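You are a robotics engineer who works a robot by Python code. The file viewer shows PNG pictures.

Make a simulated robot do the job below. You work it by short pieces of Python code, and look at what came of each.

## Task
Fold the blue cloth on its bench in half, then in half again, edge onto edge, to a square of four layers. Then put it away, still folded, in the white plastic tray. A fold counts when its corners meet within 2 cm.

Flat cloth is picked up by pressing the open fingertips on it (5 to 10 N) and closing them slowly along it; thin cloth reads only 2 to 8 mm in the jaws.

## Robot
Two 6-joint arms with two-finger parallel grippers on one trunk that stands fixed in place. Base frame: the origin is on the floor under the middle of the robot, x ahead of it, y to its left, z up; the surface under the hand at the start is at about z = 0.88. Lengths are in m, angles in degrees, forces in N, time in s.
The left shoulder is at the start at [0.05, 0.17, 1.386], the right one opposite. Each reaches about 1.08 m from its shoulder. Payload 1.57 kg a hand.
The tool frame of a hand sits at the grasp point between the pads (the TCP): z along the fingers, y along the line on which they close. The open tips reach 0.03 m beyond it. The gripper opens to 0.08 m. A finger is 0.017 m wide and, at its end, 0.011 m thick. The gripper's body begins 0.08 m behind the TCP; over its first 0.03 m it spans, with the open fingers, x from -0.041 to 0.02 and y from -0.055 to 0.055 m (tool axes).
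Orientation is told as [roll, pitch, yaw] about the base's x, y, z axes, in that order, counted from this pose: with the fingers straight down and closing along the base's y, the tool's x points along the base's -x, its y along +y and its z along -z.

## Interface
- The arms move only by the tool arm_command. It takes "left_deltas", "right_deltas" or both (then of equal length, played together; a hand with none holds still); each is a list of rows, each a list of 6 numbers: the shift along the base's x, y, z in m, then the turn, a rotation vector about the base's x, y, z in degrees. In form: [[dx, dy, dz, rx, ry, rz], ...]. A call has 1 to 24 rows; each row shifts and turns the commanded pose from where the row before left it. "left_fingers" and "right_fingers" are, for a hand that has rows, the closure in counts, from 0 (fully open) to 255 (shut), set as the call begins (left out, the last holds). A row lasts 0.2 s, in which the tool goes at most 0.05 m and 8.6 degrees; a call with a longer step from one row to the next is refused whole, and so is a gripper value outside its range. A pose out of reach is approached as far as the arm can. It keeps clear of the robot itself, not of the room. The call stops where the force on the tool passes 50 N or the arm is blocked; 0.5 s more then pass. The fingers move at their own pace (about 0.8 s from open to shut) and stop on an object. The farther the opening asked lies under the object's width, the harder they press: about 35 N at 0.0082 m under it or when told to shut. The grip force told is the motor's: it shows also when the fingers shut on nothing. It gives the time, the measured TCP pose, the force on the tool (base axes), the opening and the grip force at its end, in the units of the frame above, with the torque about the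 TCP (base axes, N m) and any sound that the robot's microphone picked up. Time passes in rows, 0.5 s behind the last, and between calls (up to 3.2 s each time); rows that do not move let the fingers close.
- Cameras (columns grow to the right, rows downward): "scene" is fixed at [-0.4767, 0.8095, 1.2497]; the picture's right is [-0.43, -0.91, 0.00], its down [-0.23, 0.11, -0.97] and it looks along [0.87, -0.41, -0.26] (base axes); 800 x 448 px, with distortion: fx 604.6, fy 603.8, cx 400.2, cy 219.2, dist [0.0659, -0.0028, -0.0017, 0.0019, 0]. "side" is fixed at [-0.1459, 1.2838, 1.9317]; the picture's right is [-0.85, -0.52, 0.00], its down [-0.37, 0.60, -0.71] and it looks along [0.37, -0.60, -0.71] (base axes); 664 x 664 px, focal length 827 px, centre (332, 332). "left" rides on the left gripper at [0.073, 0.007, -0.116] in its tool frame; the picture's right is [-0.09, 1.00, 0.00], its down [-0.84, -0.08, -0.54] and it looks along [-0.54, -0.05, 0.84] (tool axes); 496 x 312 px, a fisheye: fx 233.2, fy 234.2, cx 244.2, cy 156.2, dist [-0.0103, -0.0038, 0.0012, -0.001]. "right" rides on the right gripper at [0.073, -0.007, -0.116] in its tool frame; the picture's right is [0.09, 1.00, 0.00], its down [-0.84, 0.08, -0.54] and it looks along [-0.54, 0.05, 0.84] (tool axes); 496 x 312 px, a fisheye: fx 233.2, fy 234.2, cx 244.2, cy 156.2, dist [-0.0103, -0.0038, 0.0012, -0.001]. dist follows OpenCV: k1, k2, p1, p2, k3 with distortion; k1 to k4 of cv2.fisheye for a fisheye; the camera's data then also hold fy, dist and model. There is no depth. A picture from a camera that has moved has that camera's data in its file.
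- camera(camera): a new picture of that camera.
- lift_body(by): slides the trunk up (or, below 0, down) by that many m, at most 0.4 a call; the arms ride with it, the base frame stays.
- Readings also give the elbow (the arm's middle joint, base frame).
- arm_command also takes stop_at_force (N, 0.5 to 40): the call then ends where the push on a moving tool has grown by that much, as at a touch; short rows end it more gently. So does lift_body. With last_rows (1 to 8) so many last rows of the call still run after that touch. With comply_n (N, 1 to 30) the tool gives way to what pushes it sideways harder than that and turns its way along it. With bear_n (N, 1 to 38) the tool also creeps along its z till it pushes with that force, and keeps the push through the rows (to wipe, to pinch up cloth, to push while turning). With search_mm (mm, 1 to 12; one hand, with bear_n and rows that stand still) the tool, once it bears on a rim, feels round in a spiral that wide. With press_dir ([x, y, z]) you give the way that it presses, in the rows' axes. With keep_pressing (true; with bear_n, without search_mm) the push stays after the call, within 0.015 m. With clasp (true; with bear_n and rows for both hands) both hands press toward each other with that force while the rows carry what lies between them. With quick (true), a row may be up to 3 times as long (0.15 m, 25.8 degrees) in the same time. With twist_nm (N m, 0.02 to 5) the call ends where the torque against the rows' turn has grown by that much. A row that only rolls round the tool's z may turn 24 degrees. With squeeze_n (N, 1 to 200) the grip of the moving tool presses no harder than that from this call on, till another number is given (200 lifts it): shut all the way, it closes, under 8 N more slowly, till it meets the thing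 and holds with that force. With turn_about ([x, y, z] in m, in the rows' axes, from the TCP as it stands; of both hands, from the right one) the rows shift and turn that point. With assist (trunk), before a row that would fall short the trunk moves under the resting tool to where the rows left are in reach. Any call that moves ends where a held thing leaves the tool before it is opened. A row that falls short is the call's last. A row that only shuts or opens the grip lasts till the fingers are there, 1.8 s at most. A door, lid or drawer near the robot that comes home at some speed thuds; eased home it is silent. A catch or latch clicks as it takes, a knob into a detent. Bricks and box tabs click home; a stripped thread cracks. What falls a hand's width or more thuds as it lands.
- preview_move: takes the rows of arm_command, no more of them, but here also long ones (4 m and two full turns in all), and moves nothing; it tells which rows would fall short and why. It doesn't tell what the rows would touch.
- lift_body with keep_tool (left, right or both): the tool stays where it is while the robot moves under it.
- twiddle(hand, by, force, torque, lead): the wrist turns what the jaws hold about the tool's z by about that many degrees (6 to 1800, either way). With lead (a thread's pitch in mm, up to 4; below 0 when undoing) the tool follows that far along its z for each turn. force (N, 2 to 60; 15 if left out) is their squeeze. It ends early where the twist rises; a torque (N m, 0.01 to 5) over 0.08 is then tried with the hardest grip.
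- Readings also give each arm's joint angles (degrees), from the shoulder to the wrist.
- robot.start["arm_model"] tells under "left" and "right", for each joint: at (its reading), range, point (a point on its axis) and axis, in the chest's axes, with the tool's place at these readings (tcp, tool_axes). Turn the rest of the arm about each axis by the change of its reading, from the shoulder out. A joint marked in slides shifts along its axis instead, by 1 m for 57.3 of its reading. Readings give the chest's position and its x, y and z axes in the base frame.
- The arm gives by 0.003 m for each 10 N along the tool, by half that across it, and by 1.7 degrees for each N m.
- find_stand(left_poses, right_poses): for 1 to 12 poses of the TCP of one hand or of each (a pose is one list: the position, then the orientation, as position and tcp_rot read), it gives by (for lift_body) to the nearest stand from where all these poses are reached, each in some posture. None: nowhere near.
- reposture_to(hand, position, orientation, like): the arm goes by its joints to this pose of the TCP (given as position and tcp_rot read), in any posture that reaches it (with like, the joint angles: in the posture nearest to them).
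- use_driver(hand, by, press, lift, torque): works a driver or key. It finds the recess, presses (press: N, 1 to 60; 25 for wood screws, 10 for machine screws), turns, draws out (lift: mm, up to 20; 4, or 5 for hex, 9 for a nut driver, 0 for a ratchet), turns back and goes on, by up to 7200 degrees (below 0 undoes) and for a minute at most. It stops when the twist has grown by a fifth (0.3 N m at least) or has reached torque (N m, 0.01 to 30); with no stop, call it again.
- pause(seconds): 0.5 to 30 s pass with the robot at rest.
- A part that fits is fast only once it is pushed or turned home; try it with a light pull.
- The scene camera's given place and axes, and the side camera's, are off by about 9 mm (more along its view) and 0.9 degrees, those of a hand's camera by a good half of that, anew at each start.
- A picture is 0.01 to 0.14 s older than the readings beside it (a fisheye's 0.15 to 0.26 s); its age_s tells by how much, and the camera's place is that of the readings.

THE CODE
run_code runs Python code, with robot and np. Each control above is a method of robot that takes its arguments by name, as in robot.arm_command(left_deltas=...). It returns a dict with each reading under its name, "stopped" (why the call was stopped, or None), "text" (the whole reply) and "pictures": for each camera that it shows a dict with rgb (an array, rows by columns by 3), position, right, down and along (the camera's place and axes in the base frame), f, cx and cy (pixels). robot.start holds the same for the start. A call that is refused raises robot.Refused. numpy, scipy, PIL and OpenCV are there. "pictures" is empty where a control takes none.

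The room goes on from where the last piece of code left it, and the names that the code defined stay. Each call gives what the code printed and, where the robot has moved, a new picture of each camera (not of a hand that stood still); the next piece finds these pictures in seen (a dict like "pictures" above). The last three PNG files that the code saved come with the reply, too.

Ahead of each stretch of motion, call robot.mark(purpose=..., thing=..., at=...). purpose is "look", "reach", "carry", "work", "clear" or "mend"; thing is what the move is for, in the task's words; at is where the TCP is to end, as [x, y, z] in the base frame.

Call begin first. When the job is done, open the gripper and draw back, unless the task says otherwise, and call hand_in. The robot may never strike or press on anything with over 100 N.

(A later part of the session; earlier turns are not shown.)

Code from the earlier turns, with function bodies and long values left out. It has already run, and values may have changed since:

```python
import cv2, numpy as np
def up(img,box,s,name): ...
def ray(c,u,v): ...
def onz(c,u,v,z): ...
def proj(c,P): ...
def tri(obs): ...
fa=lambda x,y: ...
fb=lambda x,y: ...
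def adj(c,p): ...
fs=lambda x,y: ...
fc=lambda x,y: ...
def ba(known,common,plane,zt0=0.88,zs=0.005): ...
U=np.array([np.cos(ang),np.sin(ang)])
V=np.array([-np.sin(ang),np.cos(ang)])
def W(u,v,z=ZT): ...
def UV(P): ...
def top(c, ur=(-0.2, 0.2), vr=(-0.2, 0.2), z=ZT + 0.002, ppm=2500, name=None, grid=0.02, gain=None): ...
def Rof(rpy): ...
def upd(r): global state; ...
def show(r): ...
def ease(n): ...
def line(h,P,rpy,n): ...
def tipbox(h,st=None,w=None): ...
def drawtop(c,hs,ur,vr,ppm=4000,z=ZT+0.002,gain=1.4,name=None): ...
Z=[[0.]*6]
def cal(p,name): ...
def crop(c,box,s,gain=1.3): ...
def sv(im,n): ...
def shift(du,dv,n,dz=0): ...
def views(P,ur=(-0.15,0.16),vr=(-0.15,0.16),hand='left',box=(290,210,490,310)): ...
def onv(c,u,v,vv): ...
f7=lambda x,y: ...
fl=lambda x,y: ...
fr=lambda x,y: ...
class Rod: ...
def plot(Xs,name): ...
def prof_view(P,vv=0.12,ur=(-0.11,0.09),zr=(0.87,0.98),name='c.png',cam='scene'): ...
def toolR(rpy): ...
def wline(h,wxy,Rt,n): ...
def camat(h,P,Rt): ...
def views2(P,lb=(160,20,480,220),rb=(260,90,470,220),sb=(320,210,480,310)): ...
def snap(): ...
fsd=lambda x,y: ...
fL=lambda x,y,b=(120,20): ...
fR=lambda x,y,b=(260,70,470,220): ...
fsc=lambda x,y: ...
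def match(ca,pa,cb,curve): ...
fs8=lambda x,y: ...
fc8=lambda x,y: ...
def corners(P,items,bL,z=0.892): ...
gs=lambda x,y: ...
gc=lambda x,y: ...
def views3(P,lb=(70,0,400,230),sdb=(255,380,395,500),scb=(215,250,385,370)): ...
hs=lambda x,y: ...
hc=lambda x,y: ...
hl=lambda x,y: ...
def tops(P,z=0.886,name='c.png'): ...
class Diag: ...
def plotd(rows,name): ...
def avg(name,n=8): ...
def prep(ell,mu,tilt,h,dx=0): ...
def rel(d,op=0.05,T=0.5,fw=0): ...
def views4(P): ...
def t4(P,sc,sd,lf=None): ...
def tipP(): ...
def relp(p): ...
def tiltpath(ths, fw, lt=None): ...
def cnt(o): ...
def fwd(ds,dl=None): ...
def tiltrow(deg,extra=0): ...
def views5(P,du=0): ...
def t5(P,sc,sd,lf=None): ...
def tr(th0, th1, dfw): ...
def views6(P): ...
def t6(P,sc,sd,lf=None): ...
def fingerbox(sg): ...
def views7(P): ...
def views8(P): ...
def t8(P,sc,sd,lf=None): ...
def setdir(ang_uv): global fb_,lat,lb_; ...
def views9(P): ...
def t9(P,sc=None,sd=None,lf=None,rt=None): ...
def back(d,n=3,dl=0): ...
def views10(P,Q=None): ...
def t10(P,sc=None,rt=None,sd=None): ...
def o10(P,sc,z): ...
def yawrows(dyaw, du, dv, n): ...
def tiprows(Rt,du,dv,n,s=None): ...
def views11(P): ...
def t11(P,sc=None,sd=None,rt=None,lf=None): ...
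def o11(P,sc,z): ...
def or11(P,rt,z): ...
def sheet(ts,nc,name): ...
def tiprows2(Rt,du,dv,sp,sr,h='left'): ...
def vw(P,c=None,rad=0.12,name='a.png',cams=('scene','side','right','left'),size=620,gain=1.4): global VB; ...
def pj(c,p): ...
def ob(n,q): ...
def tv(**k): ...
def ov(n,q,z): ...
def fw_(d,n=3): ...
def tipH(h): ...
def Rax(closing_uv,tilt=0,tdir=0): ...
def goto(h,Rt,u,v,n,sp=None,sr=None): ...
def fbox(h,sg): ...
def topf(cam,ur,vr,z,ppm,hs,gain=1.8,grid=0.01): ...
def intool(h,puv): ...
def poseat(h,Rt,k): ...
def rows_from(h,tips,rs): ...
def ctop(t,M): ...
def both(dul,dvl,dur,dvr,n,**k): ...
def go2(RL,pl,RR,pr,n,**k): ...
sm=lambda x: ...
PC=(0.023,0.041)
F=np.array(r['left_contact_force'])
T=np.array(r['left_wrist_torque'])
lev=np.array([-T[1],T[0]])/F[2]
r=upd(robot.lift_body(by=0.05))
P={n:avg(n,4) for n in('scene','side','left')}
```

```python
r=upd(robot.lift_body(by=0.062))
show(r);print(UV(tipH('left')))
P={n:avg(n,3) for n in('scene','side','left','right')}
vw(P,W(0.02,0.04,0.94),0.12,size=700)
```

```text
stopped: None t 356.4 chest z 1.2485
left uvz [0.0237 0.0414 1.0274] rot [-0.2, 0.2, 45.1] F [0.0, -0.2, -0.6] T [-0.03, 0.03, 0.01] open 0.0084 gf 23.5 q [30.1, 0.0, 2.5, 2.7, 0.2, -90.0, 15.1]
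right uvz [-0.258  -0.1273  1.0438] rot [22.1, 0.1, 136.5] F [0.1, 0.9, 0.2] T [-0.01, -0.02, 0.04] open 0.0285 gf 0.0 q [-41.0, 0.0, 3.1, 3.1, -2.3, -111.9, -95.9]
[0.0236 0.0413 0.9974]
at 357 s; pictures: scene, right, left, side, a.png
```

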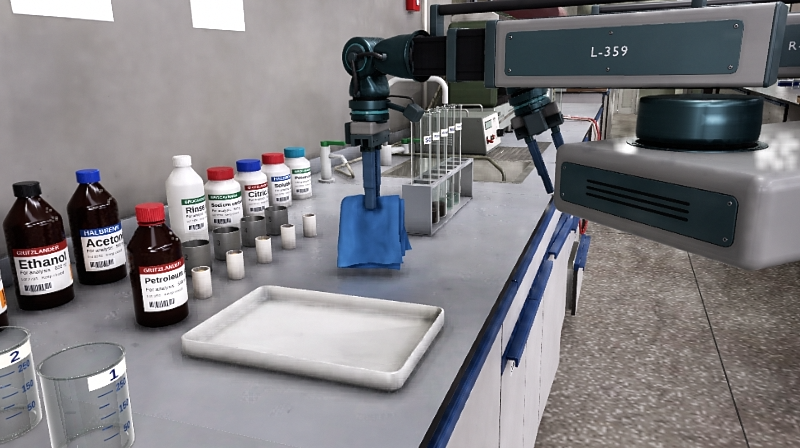

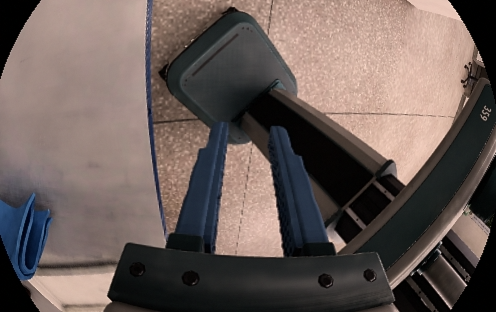

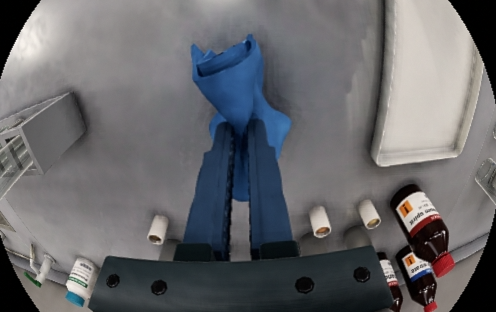

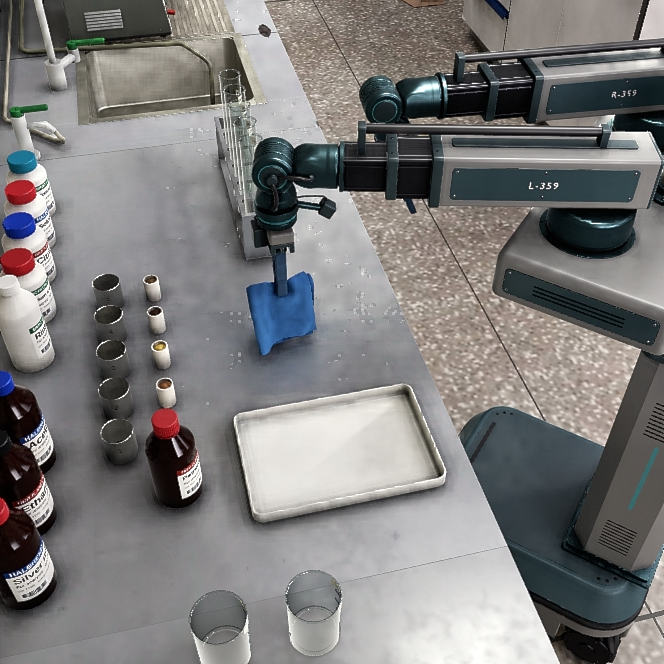

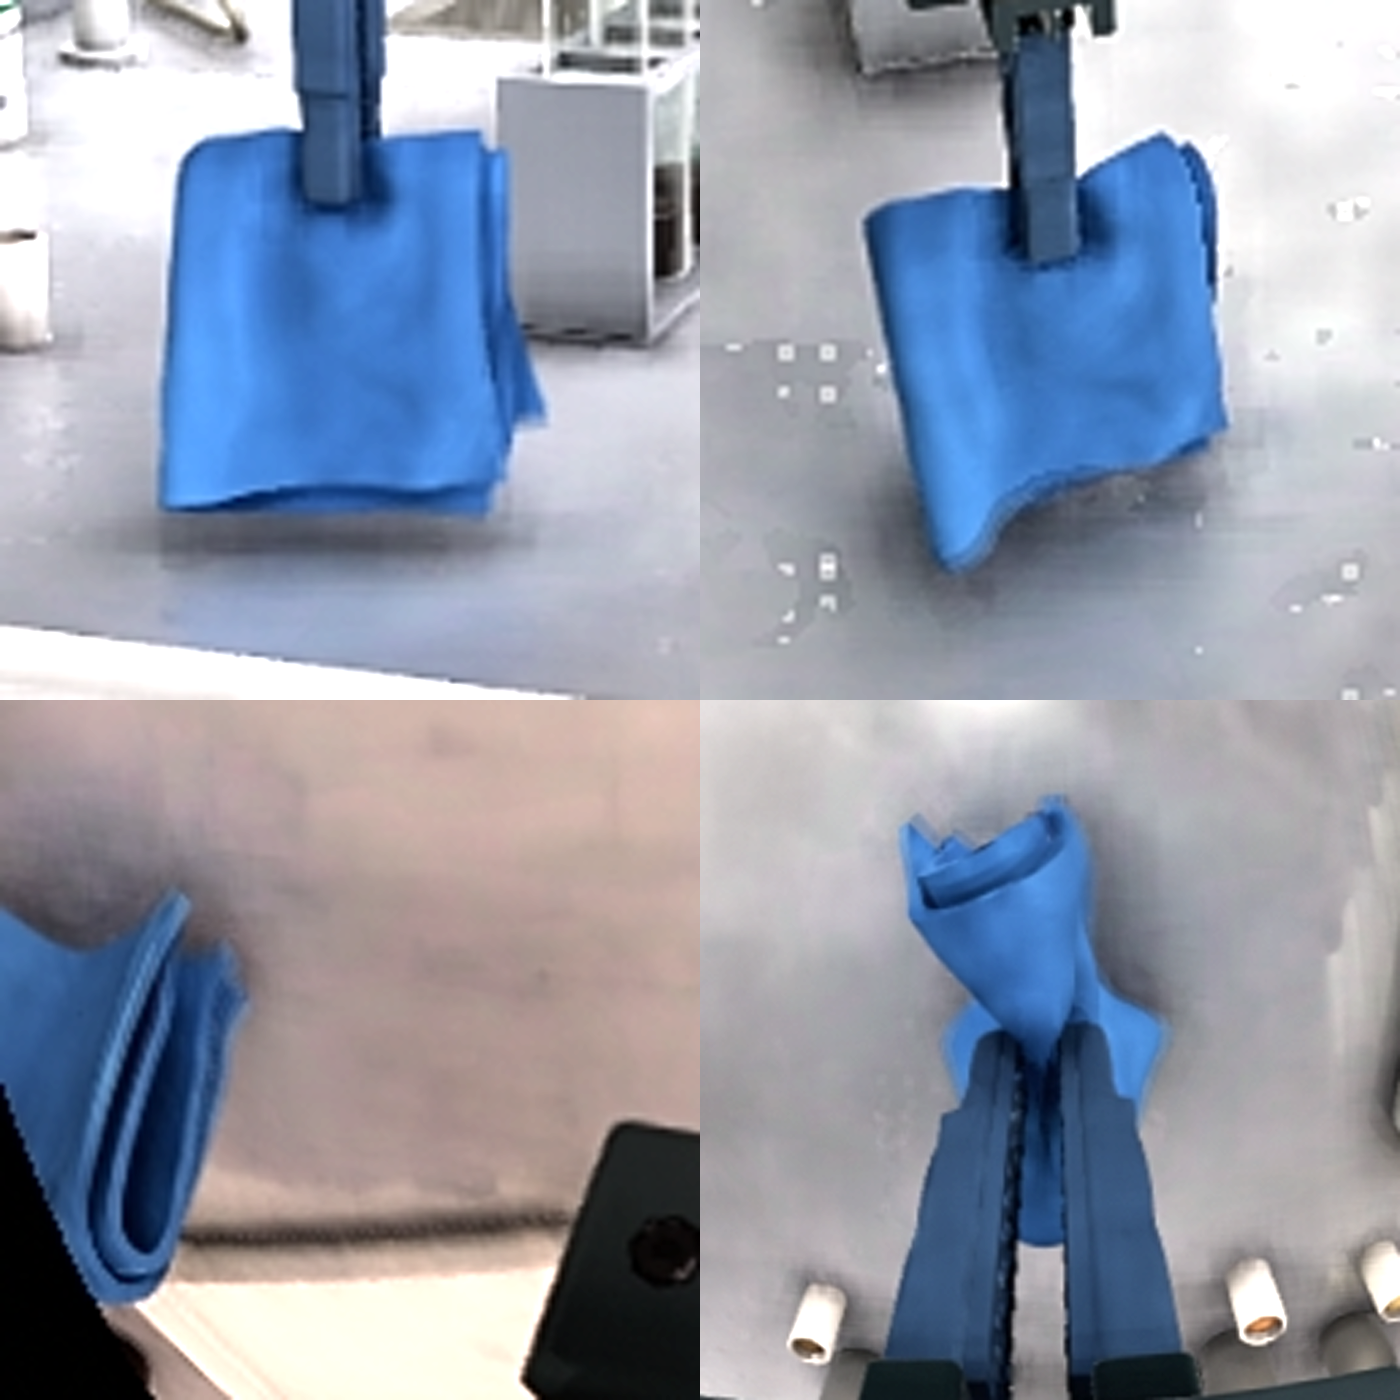

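```python
e94=np.array([np.cos(np.radians(94)),np.sin(np.radians(94))])
R2=Rax(94,26,274)
p=np.array(PC)-0.02*e94
robot.mark(purpose="work",thing="blue cloth",at=[float(x) for x in W(*(p+0.13*e94),0.93)])
ld,T=goto('left',R2,*p,6)
pv=robot.preview_move(left_deltas=ld)['text'];print(pv,T[-1]);assert 'every row' in pv
r=upd(robot.arm_command(left_deltas=ld))
zt=UV(tipH('left'))[2]
r=upd(robot.lift_body(by=round(0.977-zt,4)))
r=upd(robot.arm_command(left_deltas=shift(*(0.035*e94),4)))
show(r);print(UV(tipH('left')))
P={n:avg(n,3) for n in('scene','side','left','right')}
vw(P,W(0.02,0.04,0.92),0.12,size=700)
```

```text
every row is in reach [0.0244 0.021  1.0227]
stopped: None t 361.4 chest z 1.2033
left uvz [0.0221 0.07   1.005 ] rot [-25.7, -0.3, 45.2] F [-0.3, -0.5, -0.1] T [0.04, 0.07, -0.05] open 0.0083 gf 23.4 q [44.6, 0.0, 2.0, 2.2, 25.7, -89.3, 0.4]
right uvz [-0.2586 -0.1282  1.0005] rot [22.1, 0.1, 136.5] F [0.7, -0.4, 0.1] T [0.0, 0.0, -0.01] open 0.0285 gf 0.1 q [-41.0, 0.0, 3.1, 3.1, -2.3, -111.9, -95.9]
[0.0231 0.057  0.978 ]
at 362 s; pictures: scene, right, left, side, a.png
```

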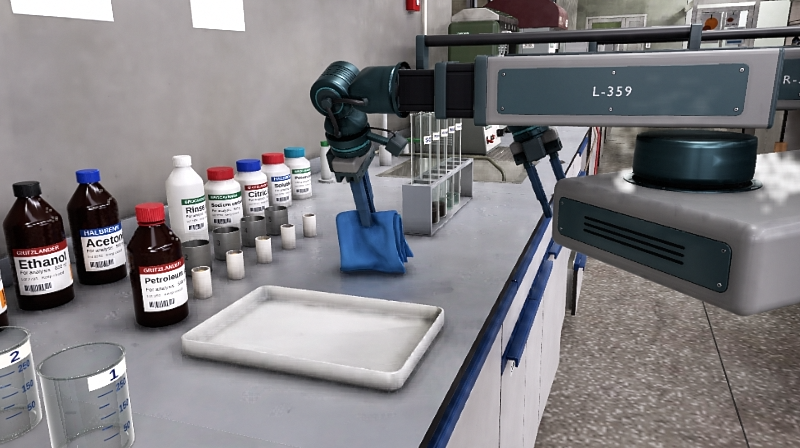

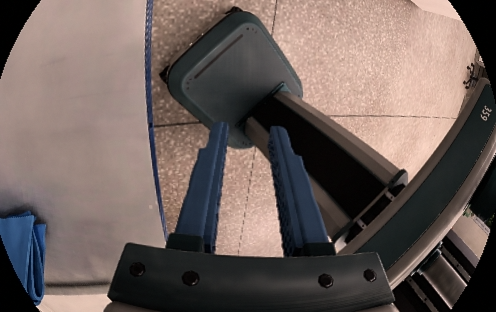

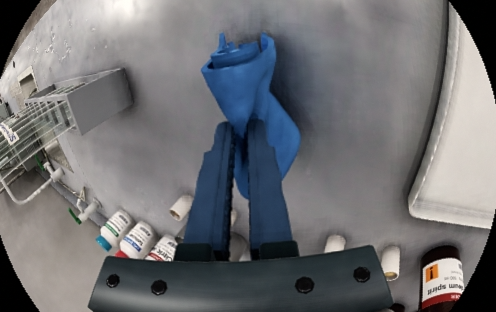

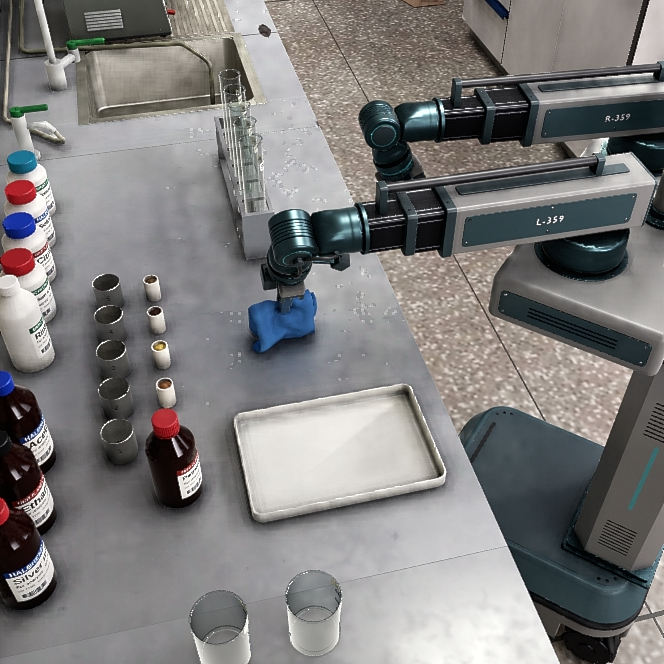

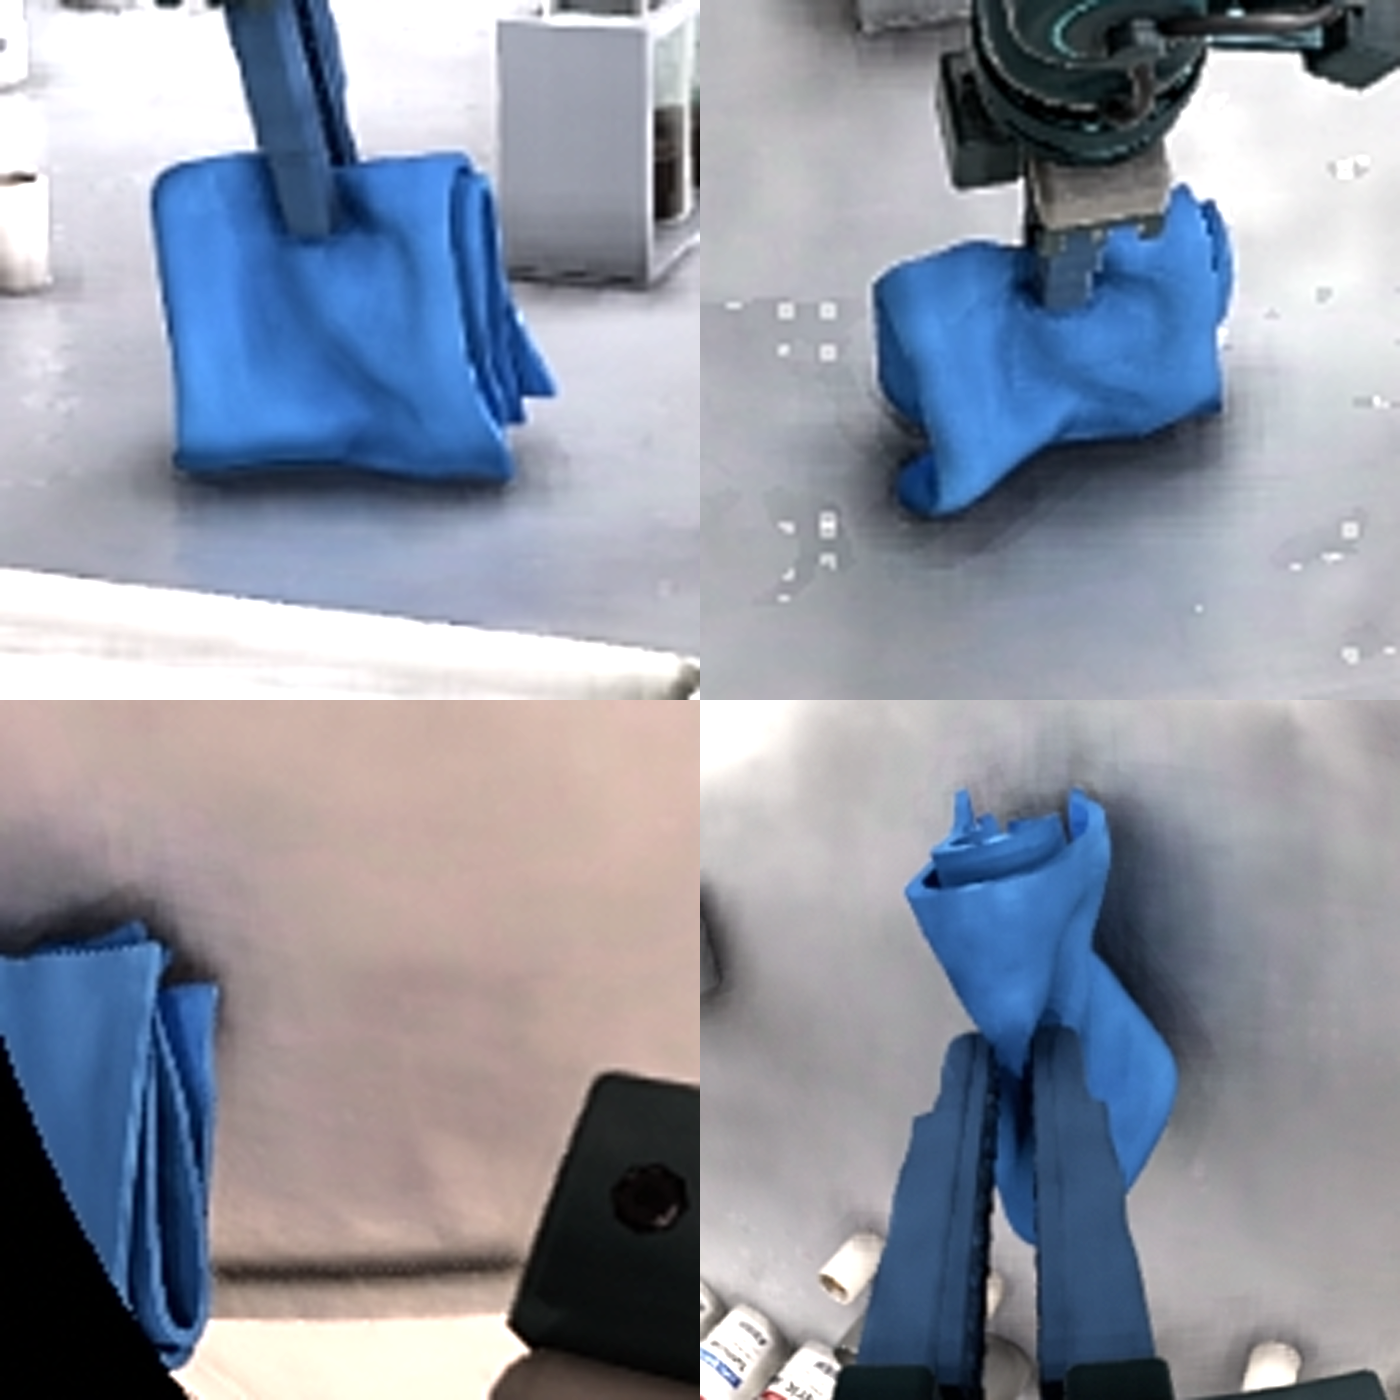

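```python
for dz,d in((0.014,0.03),(0.024,0.025)):
    r=upd(robot.lift_body(by=-dz))
    r=upd(robot.arm_command(left_deltas=shift(*(d*e94),3)))
show(r);print(UV(tipH('left')))
P={n:avg(n,3) for n in('scene','side','left','right')}
vw(P,W(0.02,0.06,0.91),0.12,size=700)
```

```text
stopped: None t 365.3 chest z 1.1647
left uvz [0.0166 0.1224 0.9671] rot [-25.9, -0.3, 45.2] F [0.1, 0.3, 0.4] T [0.09, 0.08, -0.02] open 0.0083 gf 23.0 q [51.2, 0.0, 2.1, 2.2, 25.8, -92.2, -5.6]
right uvz [-0.2588 -0.1279  0.9609] rot [22.2, 0.1, 136.5] F [-0.1, -0.3, -0.4] T [0.03, 0.01, -0.03] open 0.0285 gf 0.1 q [-41.1, 0.0, 3.1, 3.1, -2.3, -112.0, -95.9]
[0.0176 0.1093 0.9401]
at 365 s; pictures: scene, right, left, side, a.png
```

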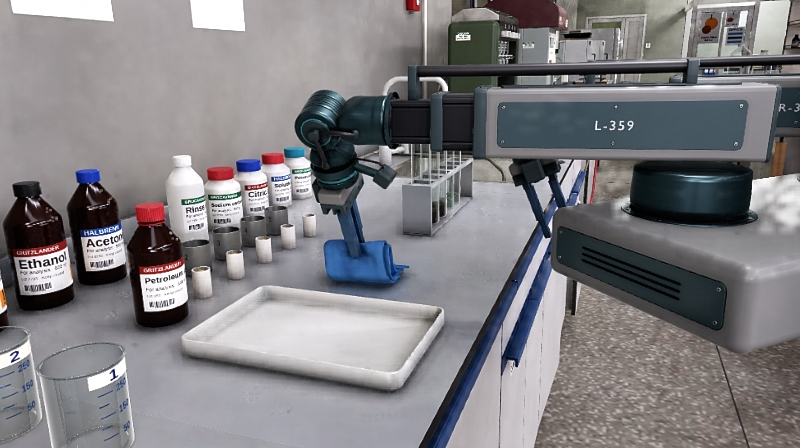

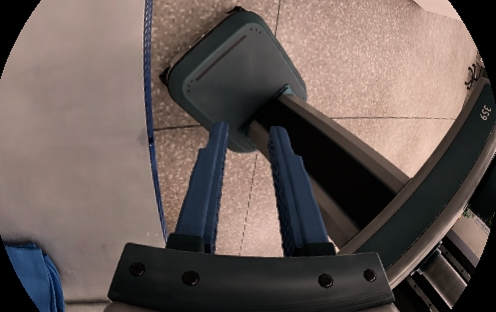

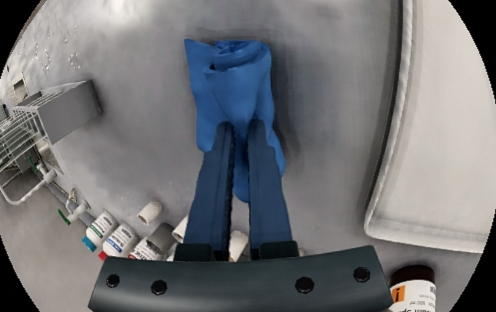

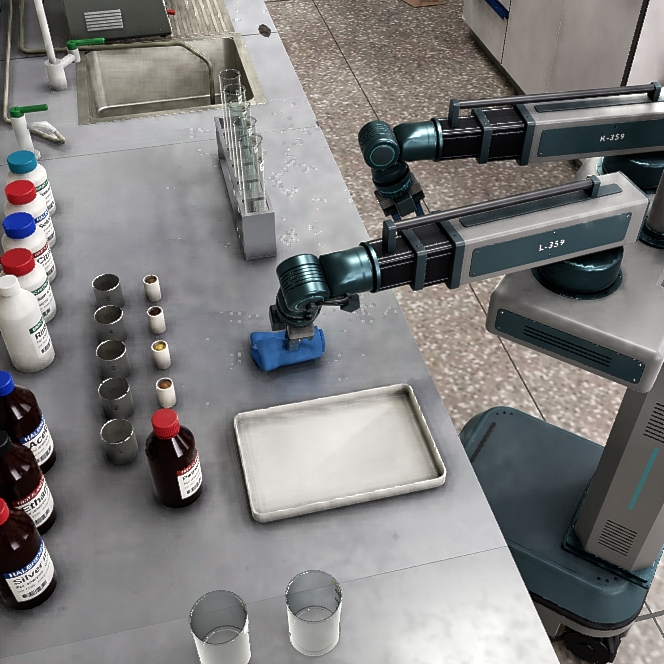

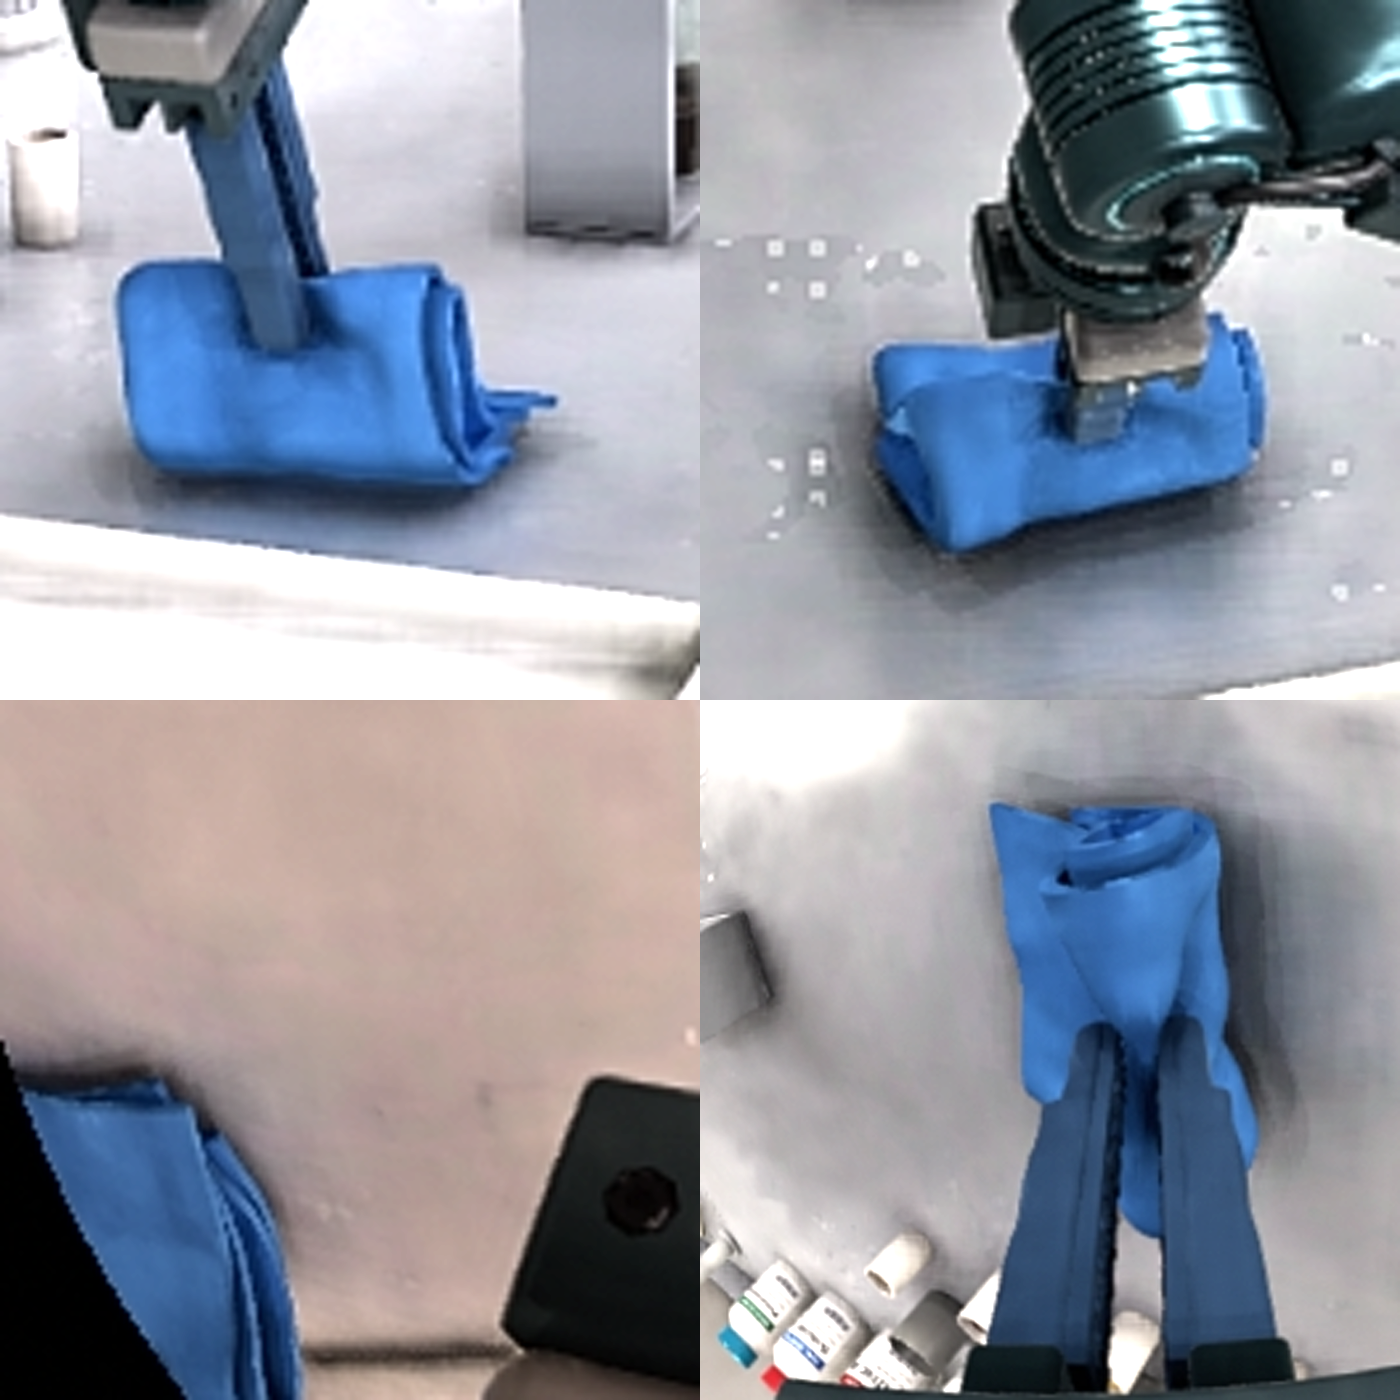

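```python
print('upper outer',tv(scene=(556,400),left=(990,803)),tv(scene=(556,400),left=(990,803),right=(192,1106)))
print('upper inner',tv(scene=(528,410),right=(160,1078)))
print('lower',tv(scene=(510,458),right=(217,1132)),ov('scene',(510,460),0.882),ov('scene',(512,440),0.888),ov('left',(1072,808),0.883))
P={n:avg(n,10) for n in('scene','side','left','right')}
sv(np.hstack([crop(P['scene'],(365,235,425,295),10,1.6),crop(P['right'],(15,230,75,290),10,2.0),crop(P['left'],(180,20,280,120),6,2.0)]),'b.png')
```

```text
upper outer (array([-0.0406,  0.0273,  0.8904]), [0.0009, 0.0009]) (array([-0.0443,  0.0337,  0.8935]), [0.0019, 0.0042, 0.0046])
upper inner (array([-0.034 ,  0.0339,  0.8857]), [0.0027, 0.0027])
lower (array([-0.0393,  0.064 ,  0.8804]), [0.0014, 0.0014]) [-0.0397  0.0674  0.882 ] [-0.0392  0.0644  0.888 ] [-0.037   0.0567  0.883 ]
at 365 s; pictures: b.png
```

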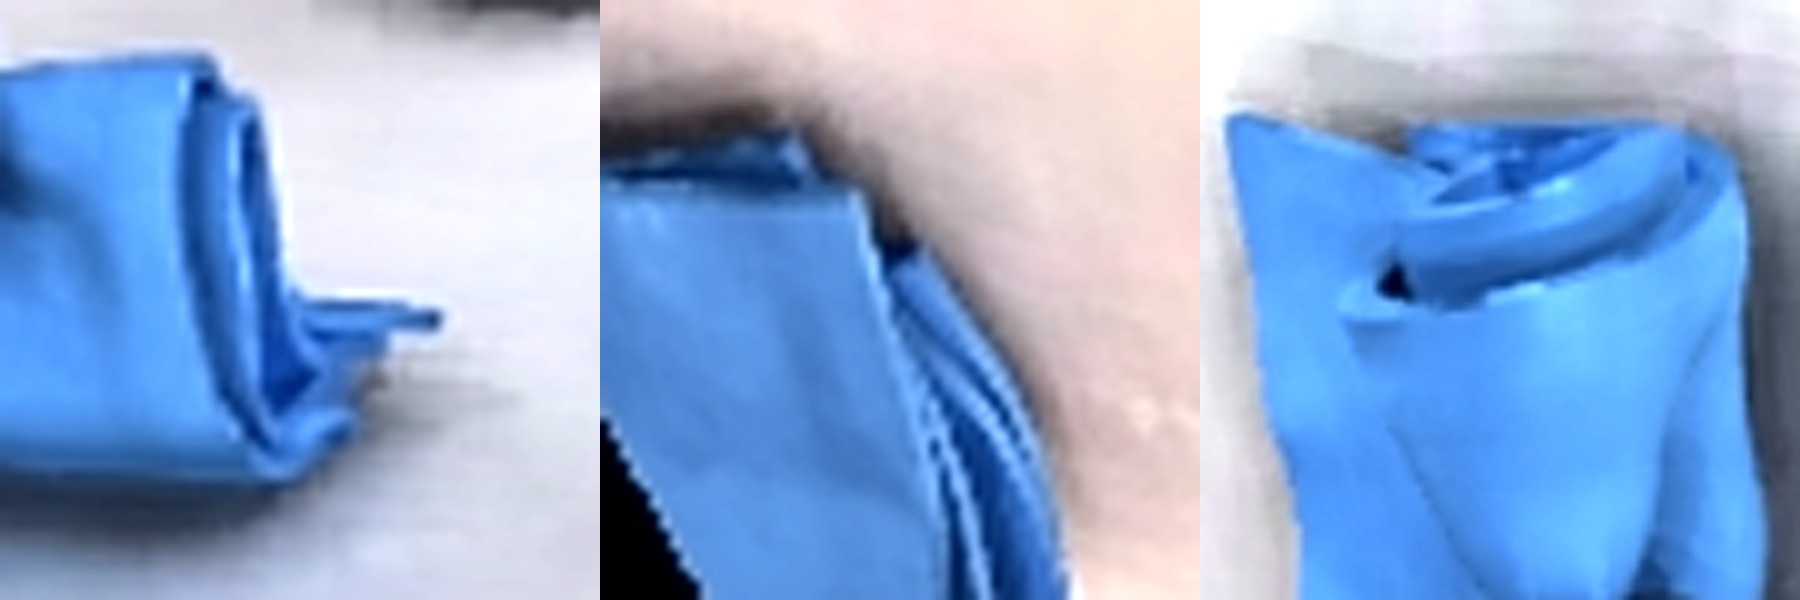

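```python
R3=Rax(94,60,274)
p=np.array([0.02,0.08])
for q in (p,p+0.085*e94):
    ld,T=goto('left',R3,*q,8);print(robot.preview_move(left_deltas=ld)['text'],T[-1])
ld,T=goto('left',R3,*p,8,sp=sm((np.linspace(0,1,9)-0.3)/0.7))
print(np.round(T,3))
robot.mark(purpose="mend",thing="blue cloth",at=[float(x) for x in W(0.015,0.17,0.92)])
r=upd(robot.arm_command(left_deltas=ld))
show(r);print(UV(tipH('left')))
P={n:avg(n,3) for n in('scene','side','left','right')}
vw(P,W(0.02,0.05,0.99),0.12,size=700)
```

```text
every row is in reach [0.02 0.08 1.04]
every row is in reach [0.0141 0.1648 1.04  ]
[[0.018 0.109 0.94 ]
 [0.018 0.109 0.946]
 [0.018 0.109 0.955]
 [0.018 0.108 0.967]
 [0.018 0.104 0.982]
 [0.019 0.096 0.999]
 [0.019 0.089 1.015]
 [0.02  0.082 1.03 ]
 [0.02  0.08  1.04 ]]
stopped: None t 367.4 chest z 1.1647
left uvz [0.0185 0.1082 1.055 ] rot [-59.7, 0.4, 45.2] F [1.1, -0.1, -0.6] T [0.07, 0.09, -0.01] open 0.0084 gf 23.1 q [60.3, 0.0, 2.6, 2.7, 58.9, -103.1, -7.4]
right uvz [-0.2588 -0.1279  0.9609] rot [22.2, 0.1, 136.5] F [-0.3, 0.1, -0.1] T [0.0, -0.01, 0.01] open 0.0285 gf 0.1 q [-41.1, 0.0, 3.1, 3.1, -2.3, -112.0, -95.9]
[0.0201 0.0824 1.0399]
at 368 s; pictures: scene, left, side, a.png
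```

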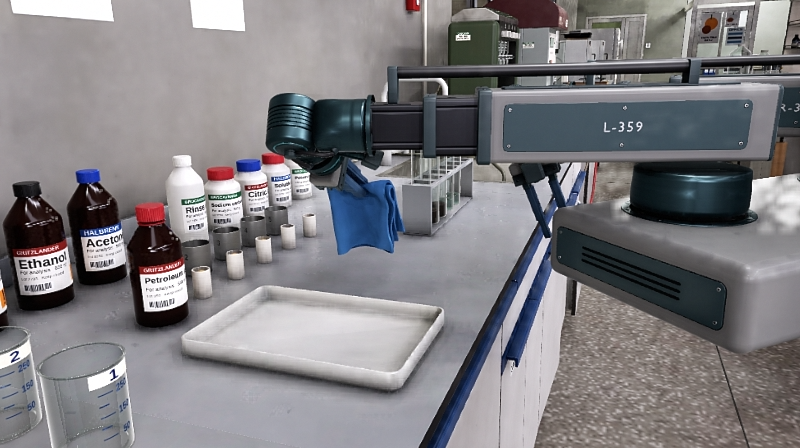

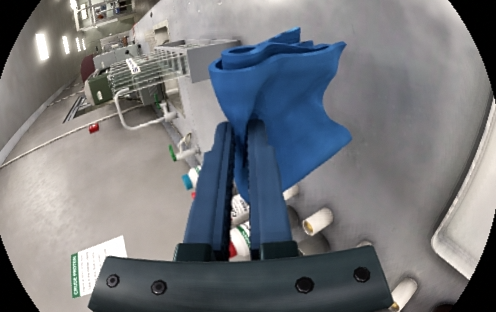

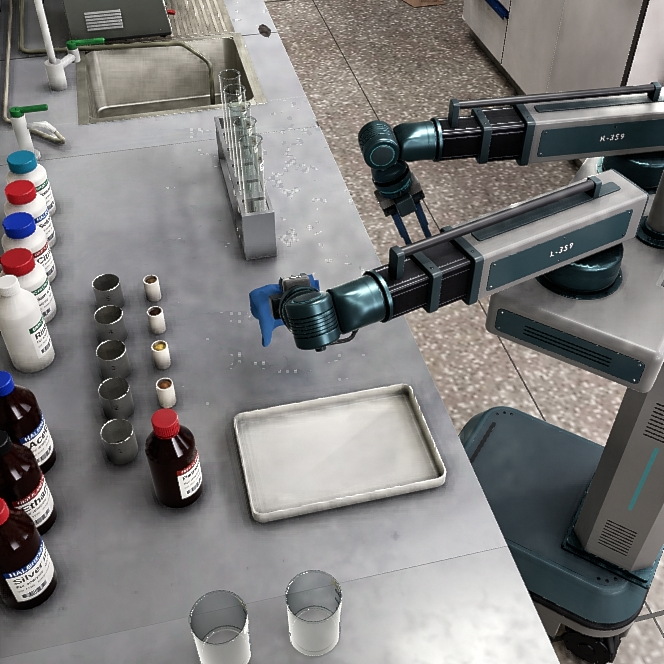

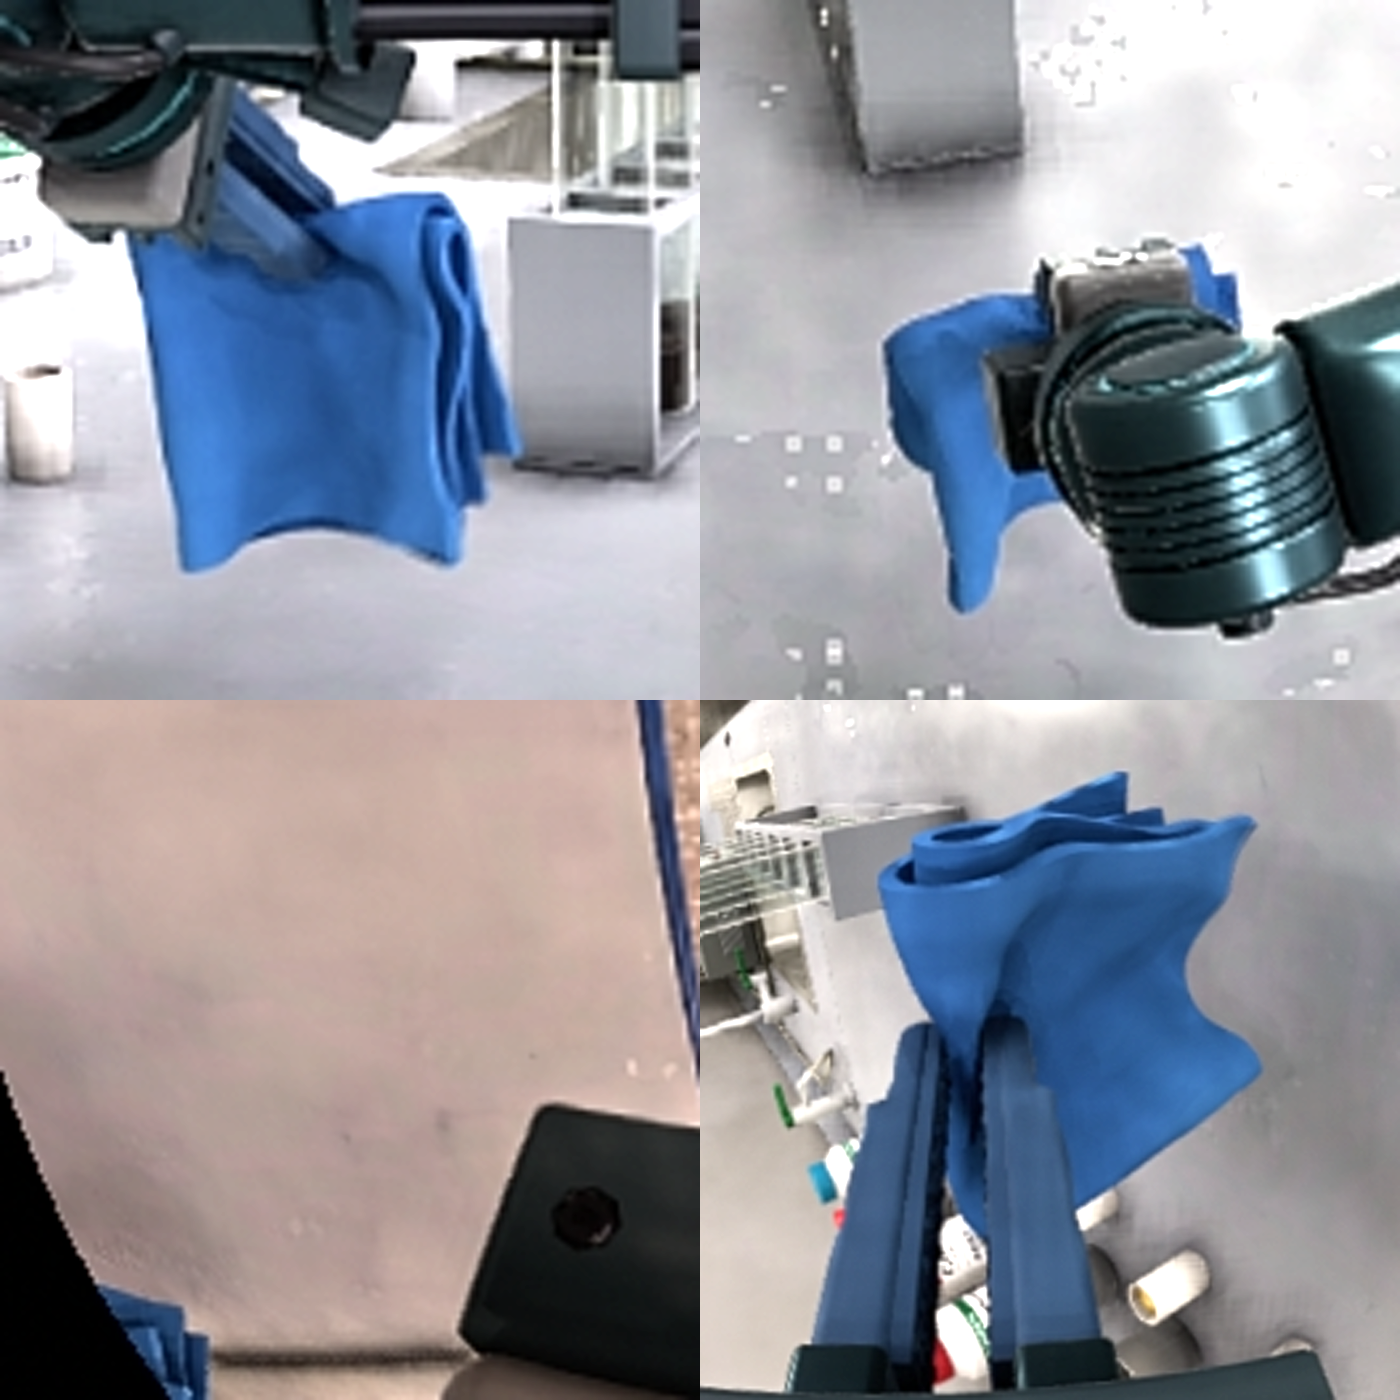

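```python
print('low open',tv(scene=(455,570),left=(1255,822)))
print('low m',tv(scene=(187,572),left=(1260,1075),side=(962,610)))
print('up out',tv(scene=(520,455),left=(1125,773)))
print('up in',tv(scene=(484,500),left=(1163,808)))
sv(np.hstack([crop(P['scene'],(440,150,800,400),2.6,1.3),crop(P['side'],(380,200,664,450),2.6,1.3)]),'b.png')
```

```text
low open (array([-0.0324,  0.0832,  0.9295]), [0.0006, 0.0006])
low m (array([0.0609, 0.0974, 0.922 ]), [0.0008, 0.001, 0.0008])
up out (array([-0.0448,  0.0556,  0.9634]), [0.0012, 0.0012])
up in (array([-0.0323,  0.0569,  0.9465]), [0.0013, 0.0013])
at 368 s; pictures: b.png
```

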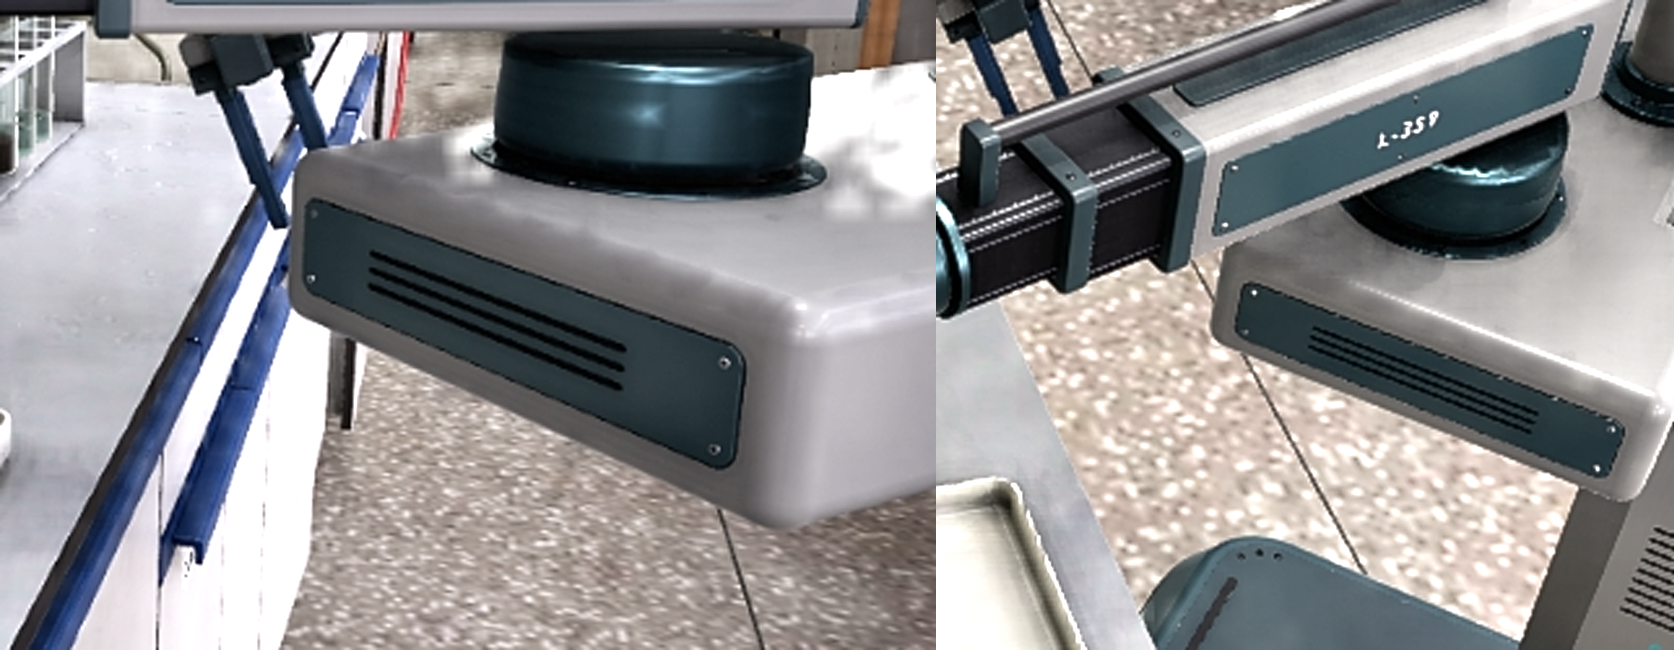

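```python
sc=cal(P,'scene');sd=cal(P,'side')
def s1(x,y):return (sc,440+(x+.5)/2.6-.5,150+(y+.5)/2.6-.5)
def s2(x,y):return (sd,380+(x-936+.5)/2.6-.5,200+(y+.5)/2.6-.5)
for a,b in (((314,213),(1253,292)),((311,279),(1247,331)),((297,300),(1214,330))):
    p,e=tri([s1(*a),s2(*b)]);print(UV(p),e)
for q in((1000,325),(1080,490),(1140,620)):print('edge',UV(onz(*s2(*q),0.88)))
for q in((255,190),(150,370),(20,620)):print('edge',UV(onz(*s1(*q),0.88)))
```

```text
[-0.3199  0.1905  1.0281] [0.0004, 0.0004]
[-0.3209  0.1909  0.9941] [0.0, 0.0]
[-0.3105  0.1655  0.973 ] [0.0004, 0.0004]
edge [-0.204   0.0446  0.88  ]
edge [-0.2187  0.2064  0.88  ]
edge [-0.227   0.3177  0.88  ]
edge [-0.1869 -0.382   0.88  ]
edge [-0.2091  0.0618  0.88  ]
edge [-0.2305  0.37    0.88  ]
at 368 s; pictures: none, as the robot has not moved
```

```python
ld=shift(*(-0.055*e94),5);rd=shift(-0.09,0,5)
pv=robot.preview_move(left_deltas=ld,right_deltas=rd)['text'];print(pv);assert 'every row' in pv
r=upd(robot.arm_command(left_deltas=ld,right_deltas=rd))
zt=UV(tipH('left'))[2]
r=upd(robot.lift_body(by=round(0.994-zt,4)))
r=upd(robot.arm_command(left_deltas=shift(*(0.03*e94),3)))
r=upd(robot.lift_body(by=-0.011))
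r=upd(robot.arm_command(left_deltas=shift(*(0.027*e94),3)))
show(r);print(UV(tipH('left')))
P={n:avg(n,3) for n in('scene','side','left','right')}
vw(P,W(0.02,0.05,0.92),0.12,size=700)
```

```text
every row is in reach
stopped: None t 374.7 chest z 1.11
left uvz [0.0179 0.1079 0.9998] rot [-60.0, 0.3, 45.8] F [-0.1, -0.8, -0.5] T [0.05, 0.11, -0.02] open 0.0084 gf 23.3 q [60.4, 0.0, 2.5, 2.6, 59.1, -102.7, -7.2]
right uvz [-0.3491 -0.1258  0.9074] rot [22.1, 0.1, 136.5] F [-0.7, -0.6, 0.0] T [-0.01, 0.0, 0.01] open 0.0285 gf 0.1 q [-41.1, 0.0, 0.5, 0.5, -2.3, -112.0, -95.9]
[0.0199 0.082  0.9848]
at 375 s; pictures: scene, right, left, side, a.png
```

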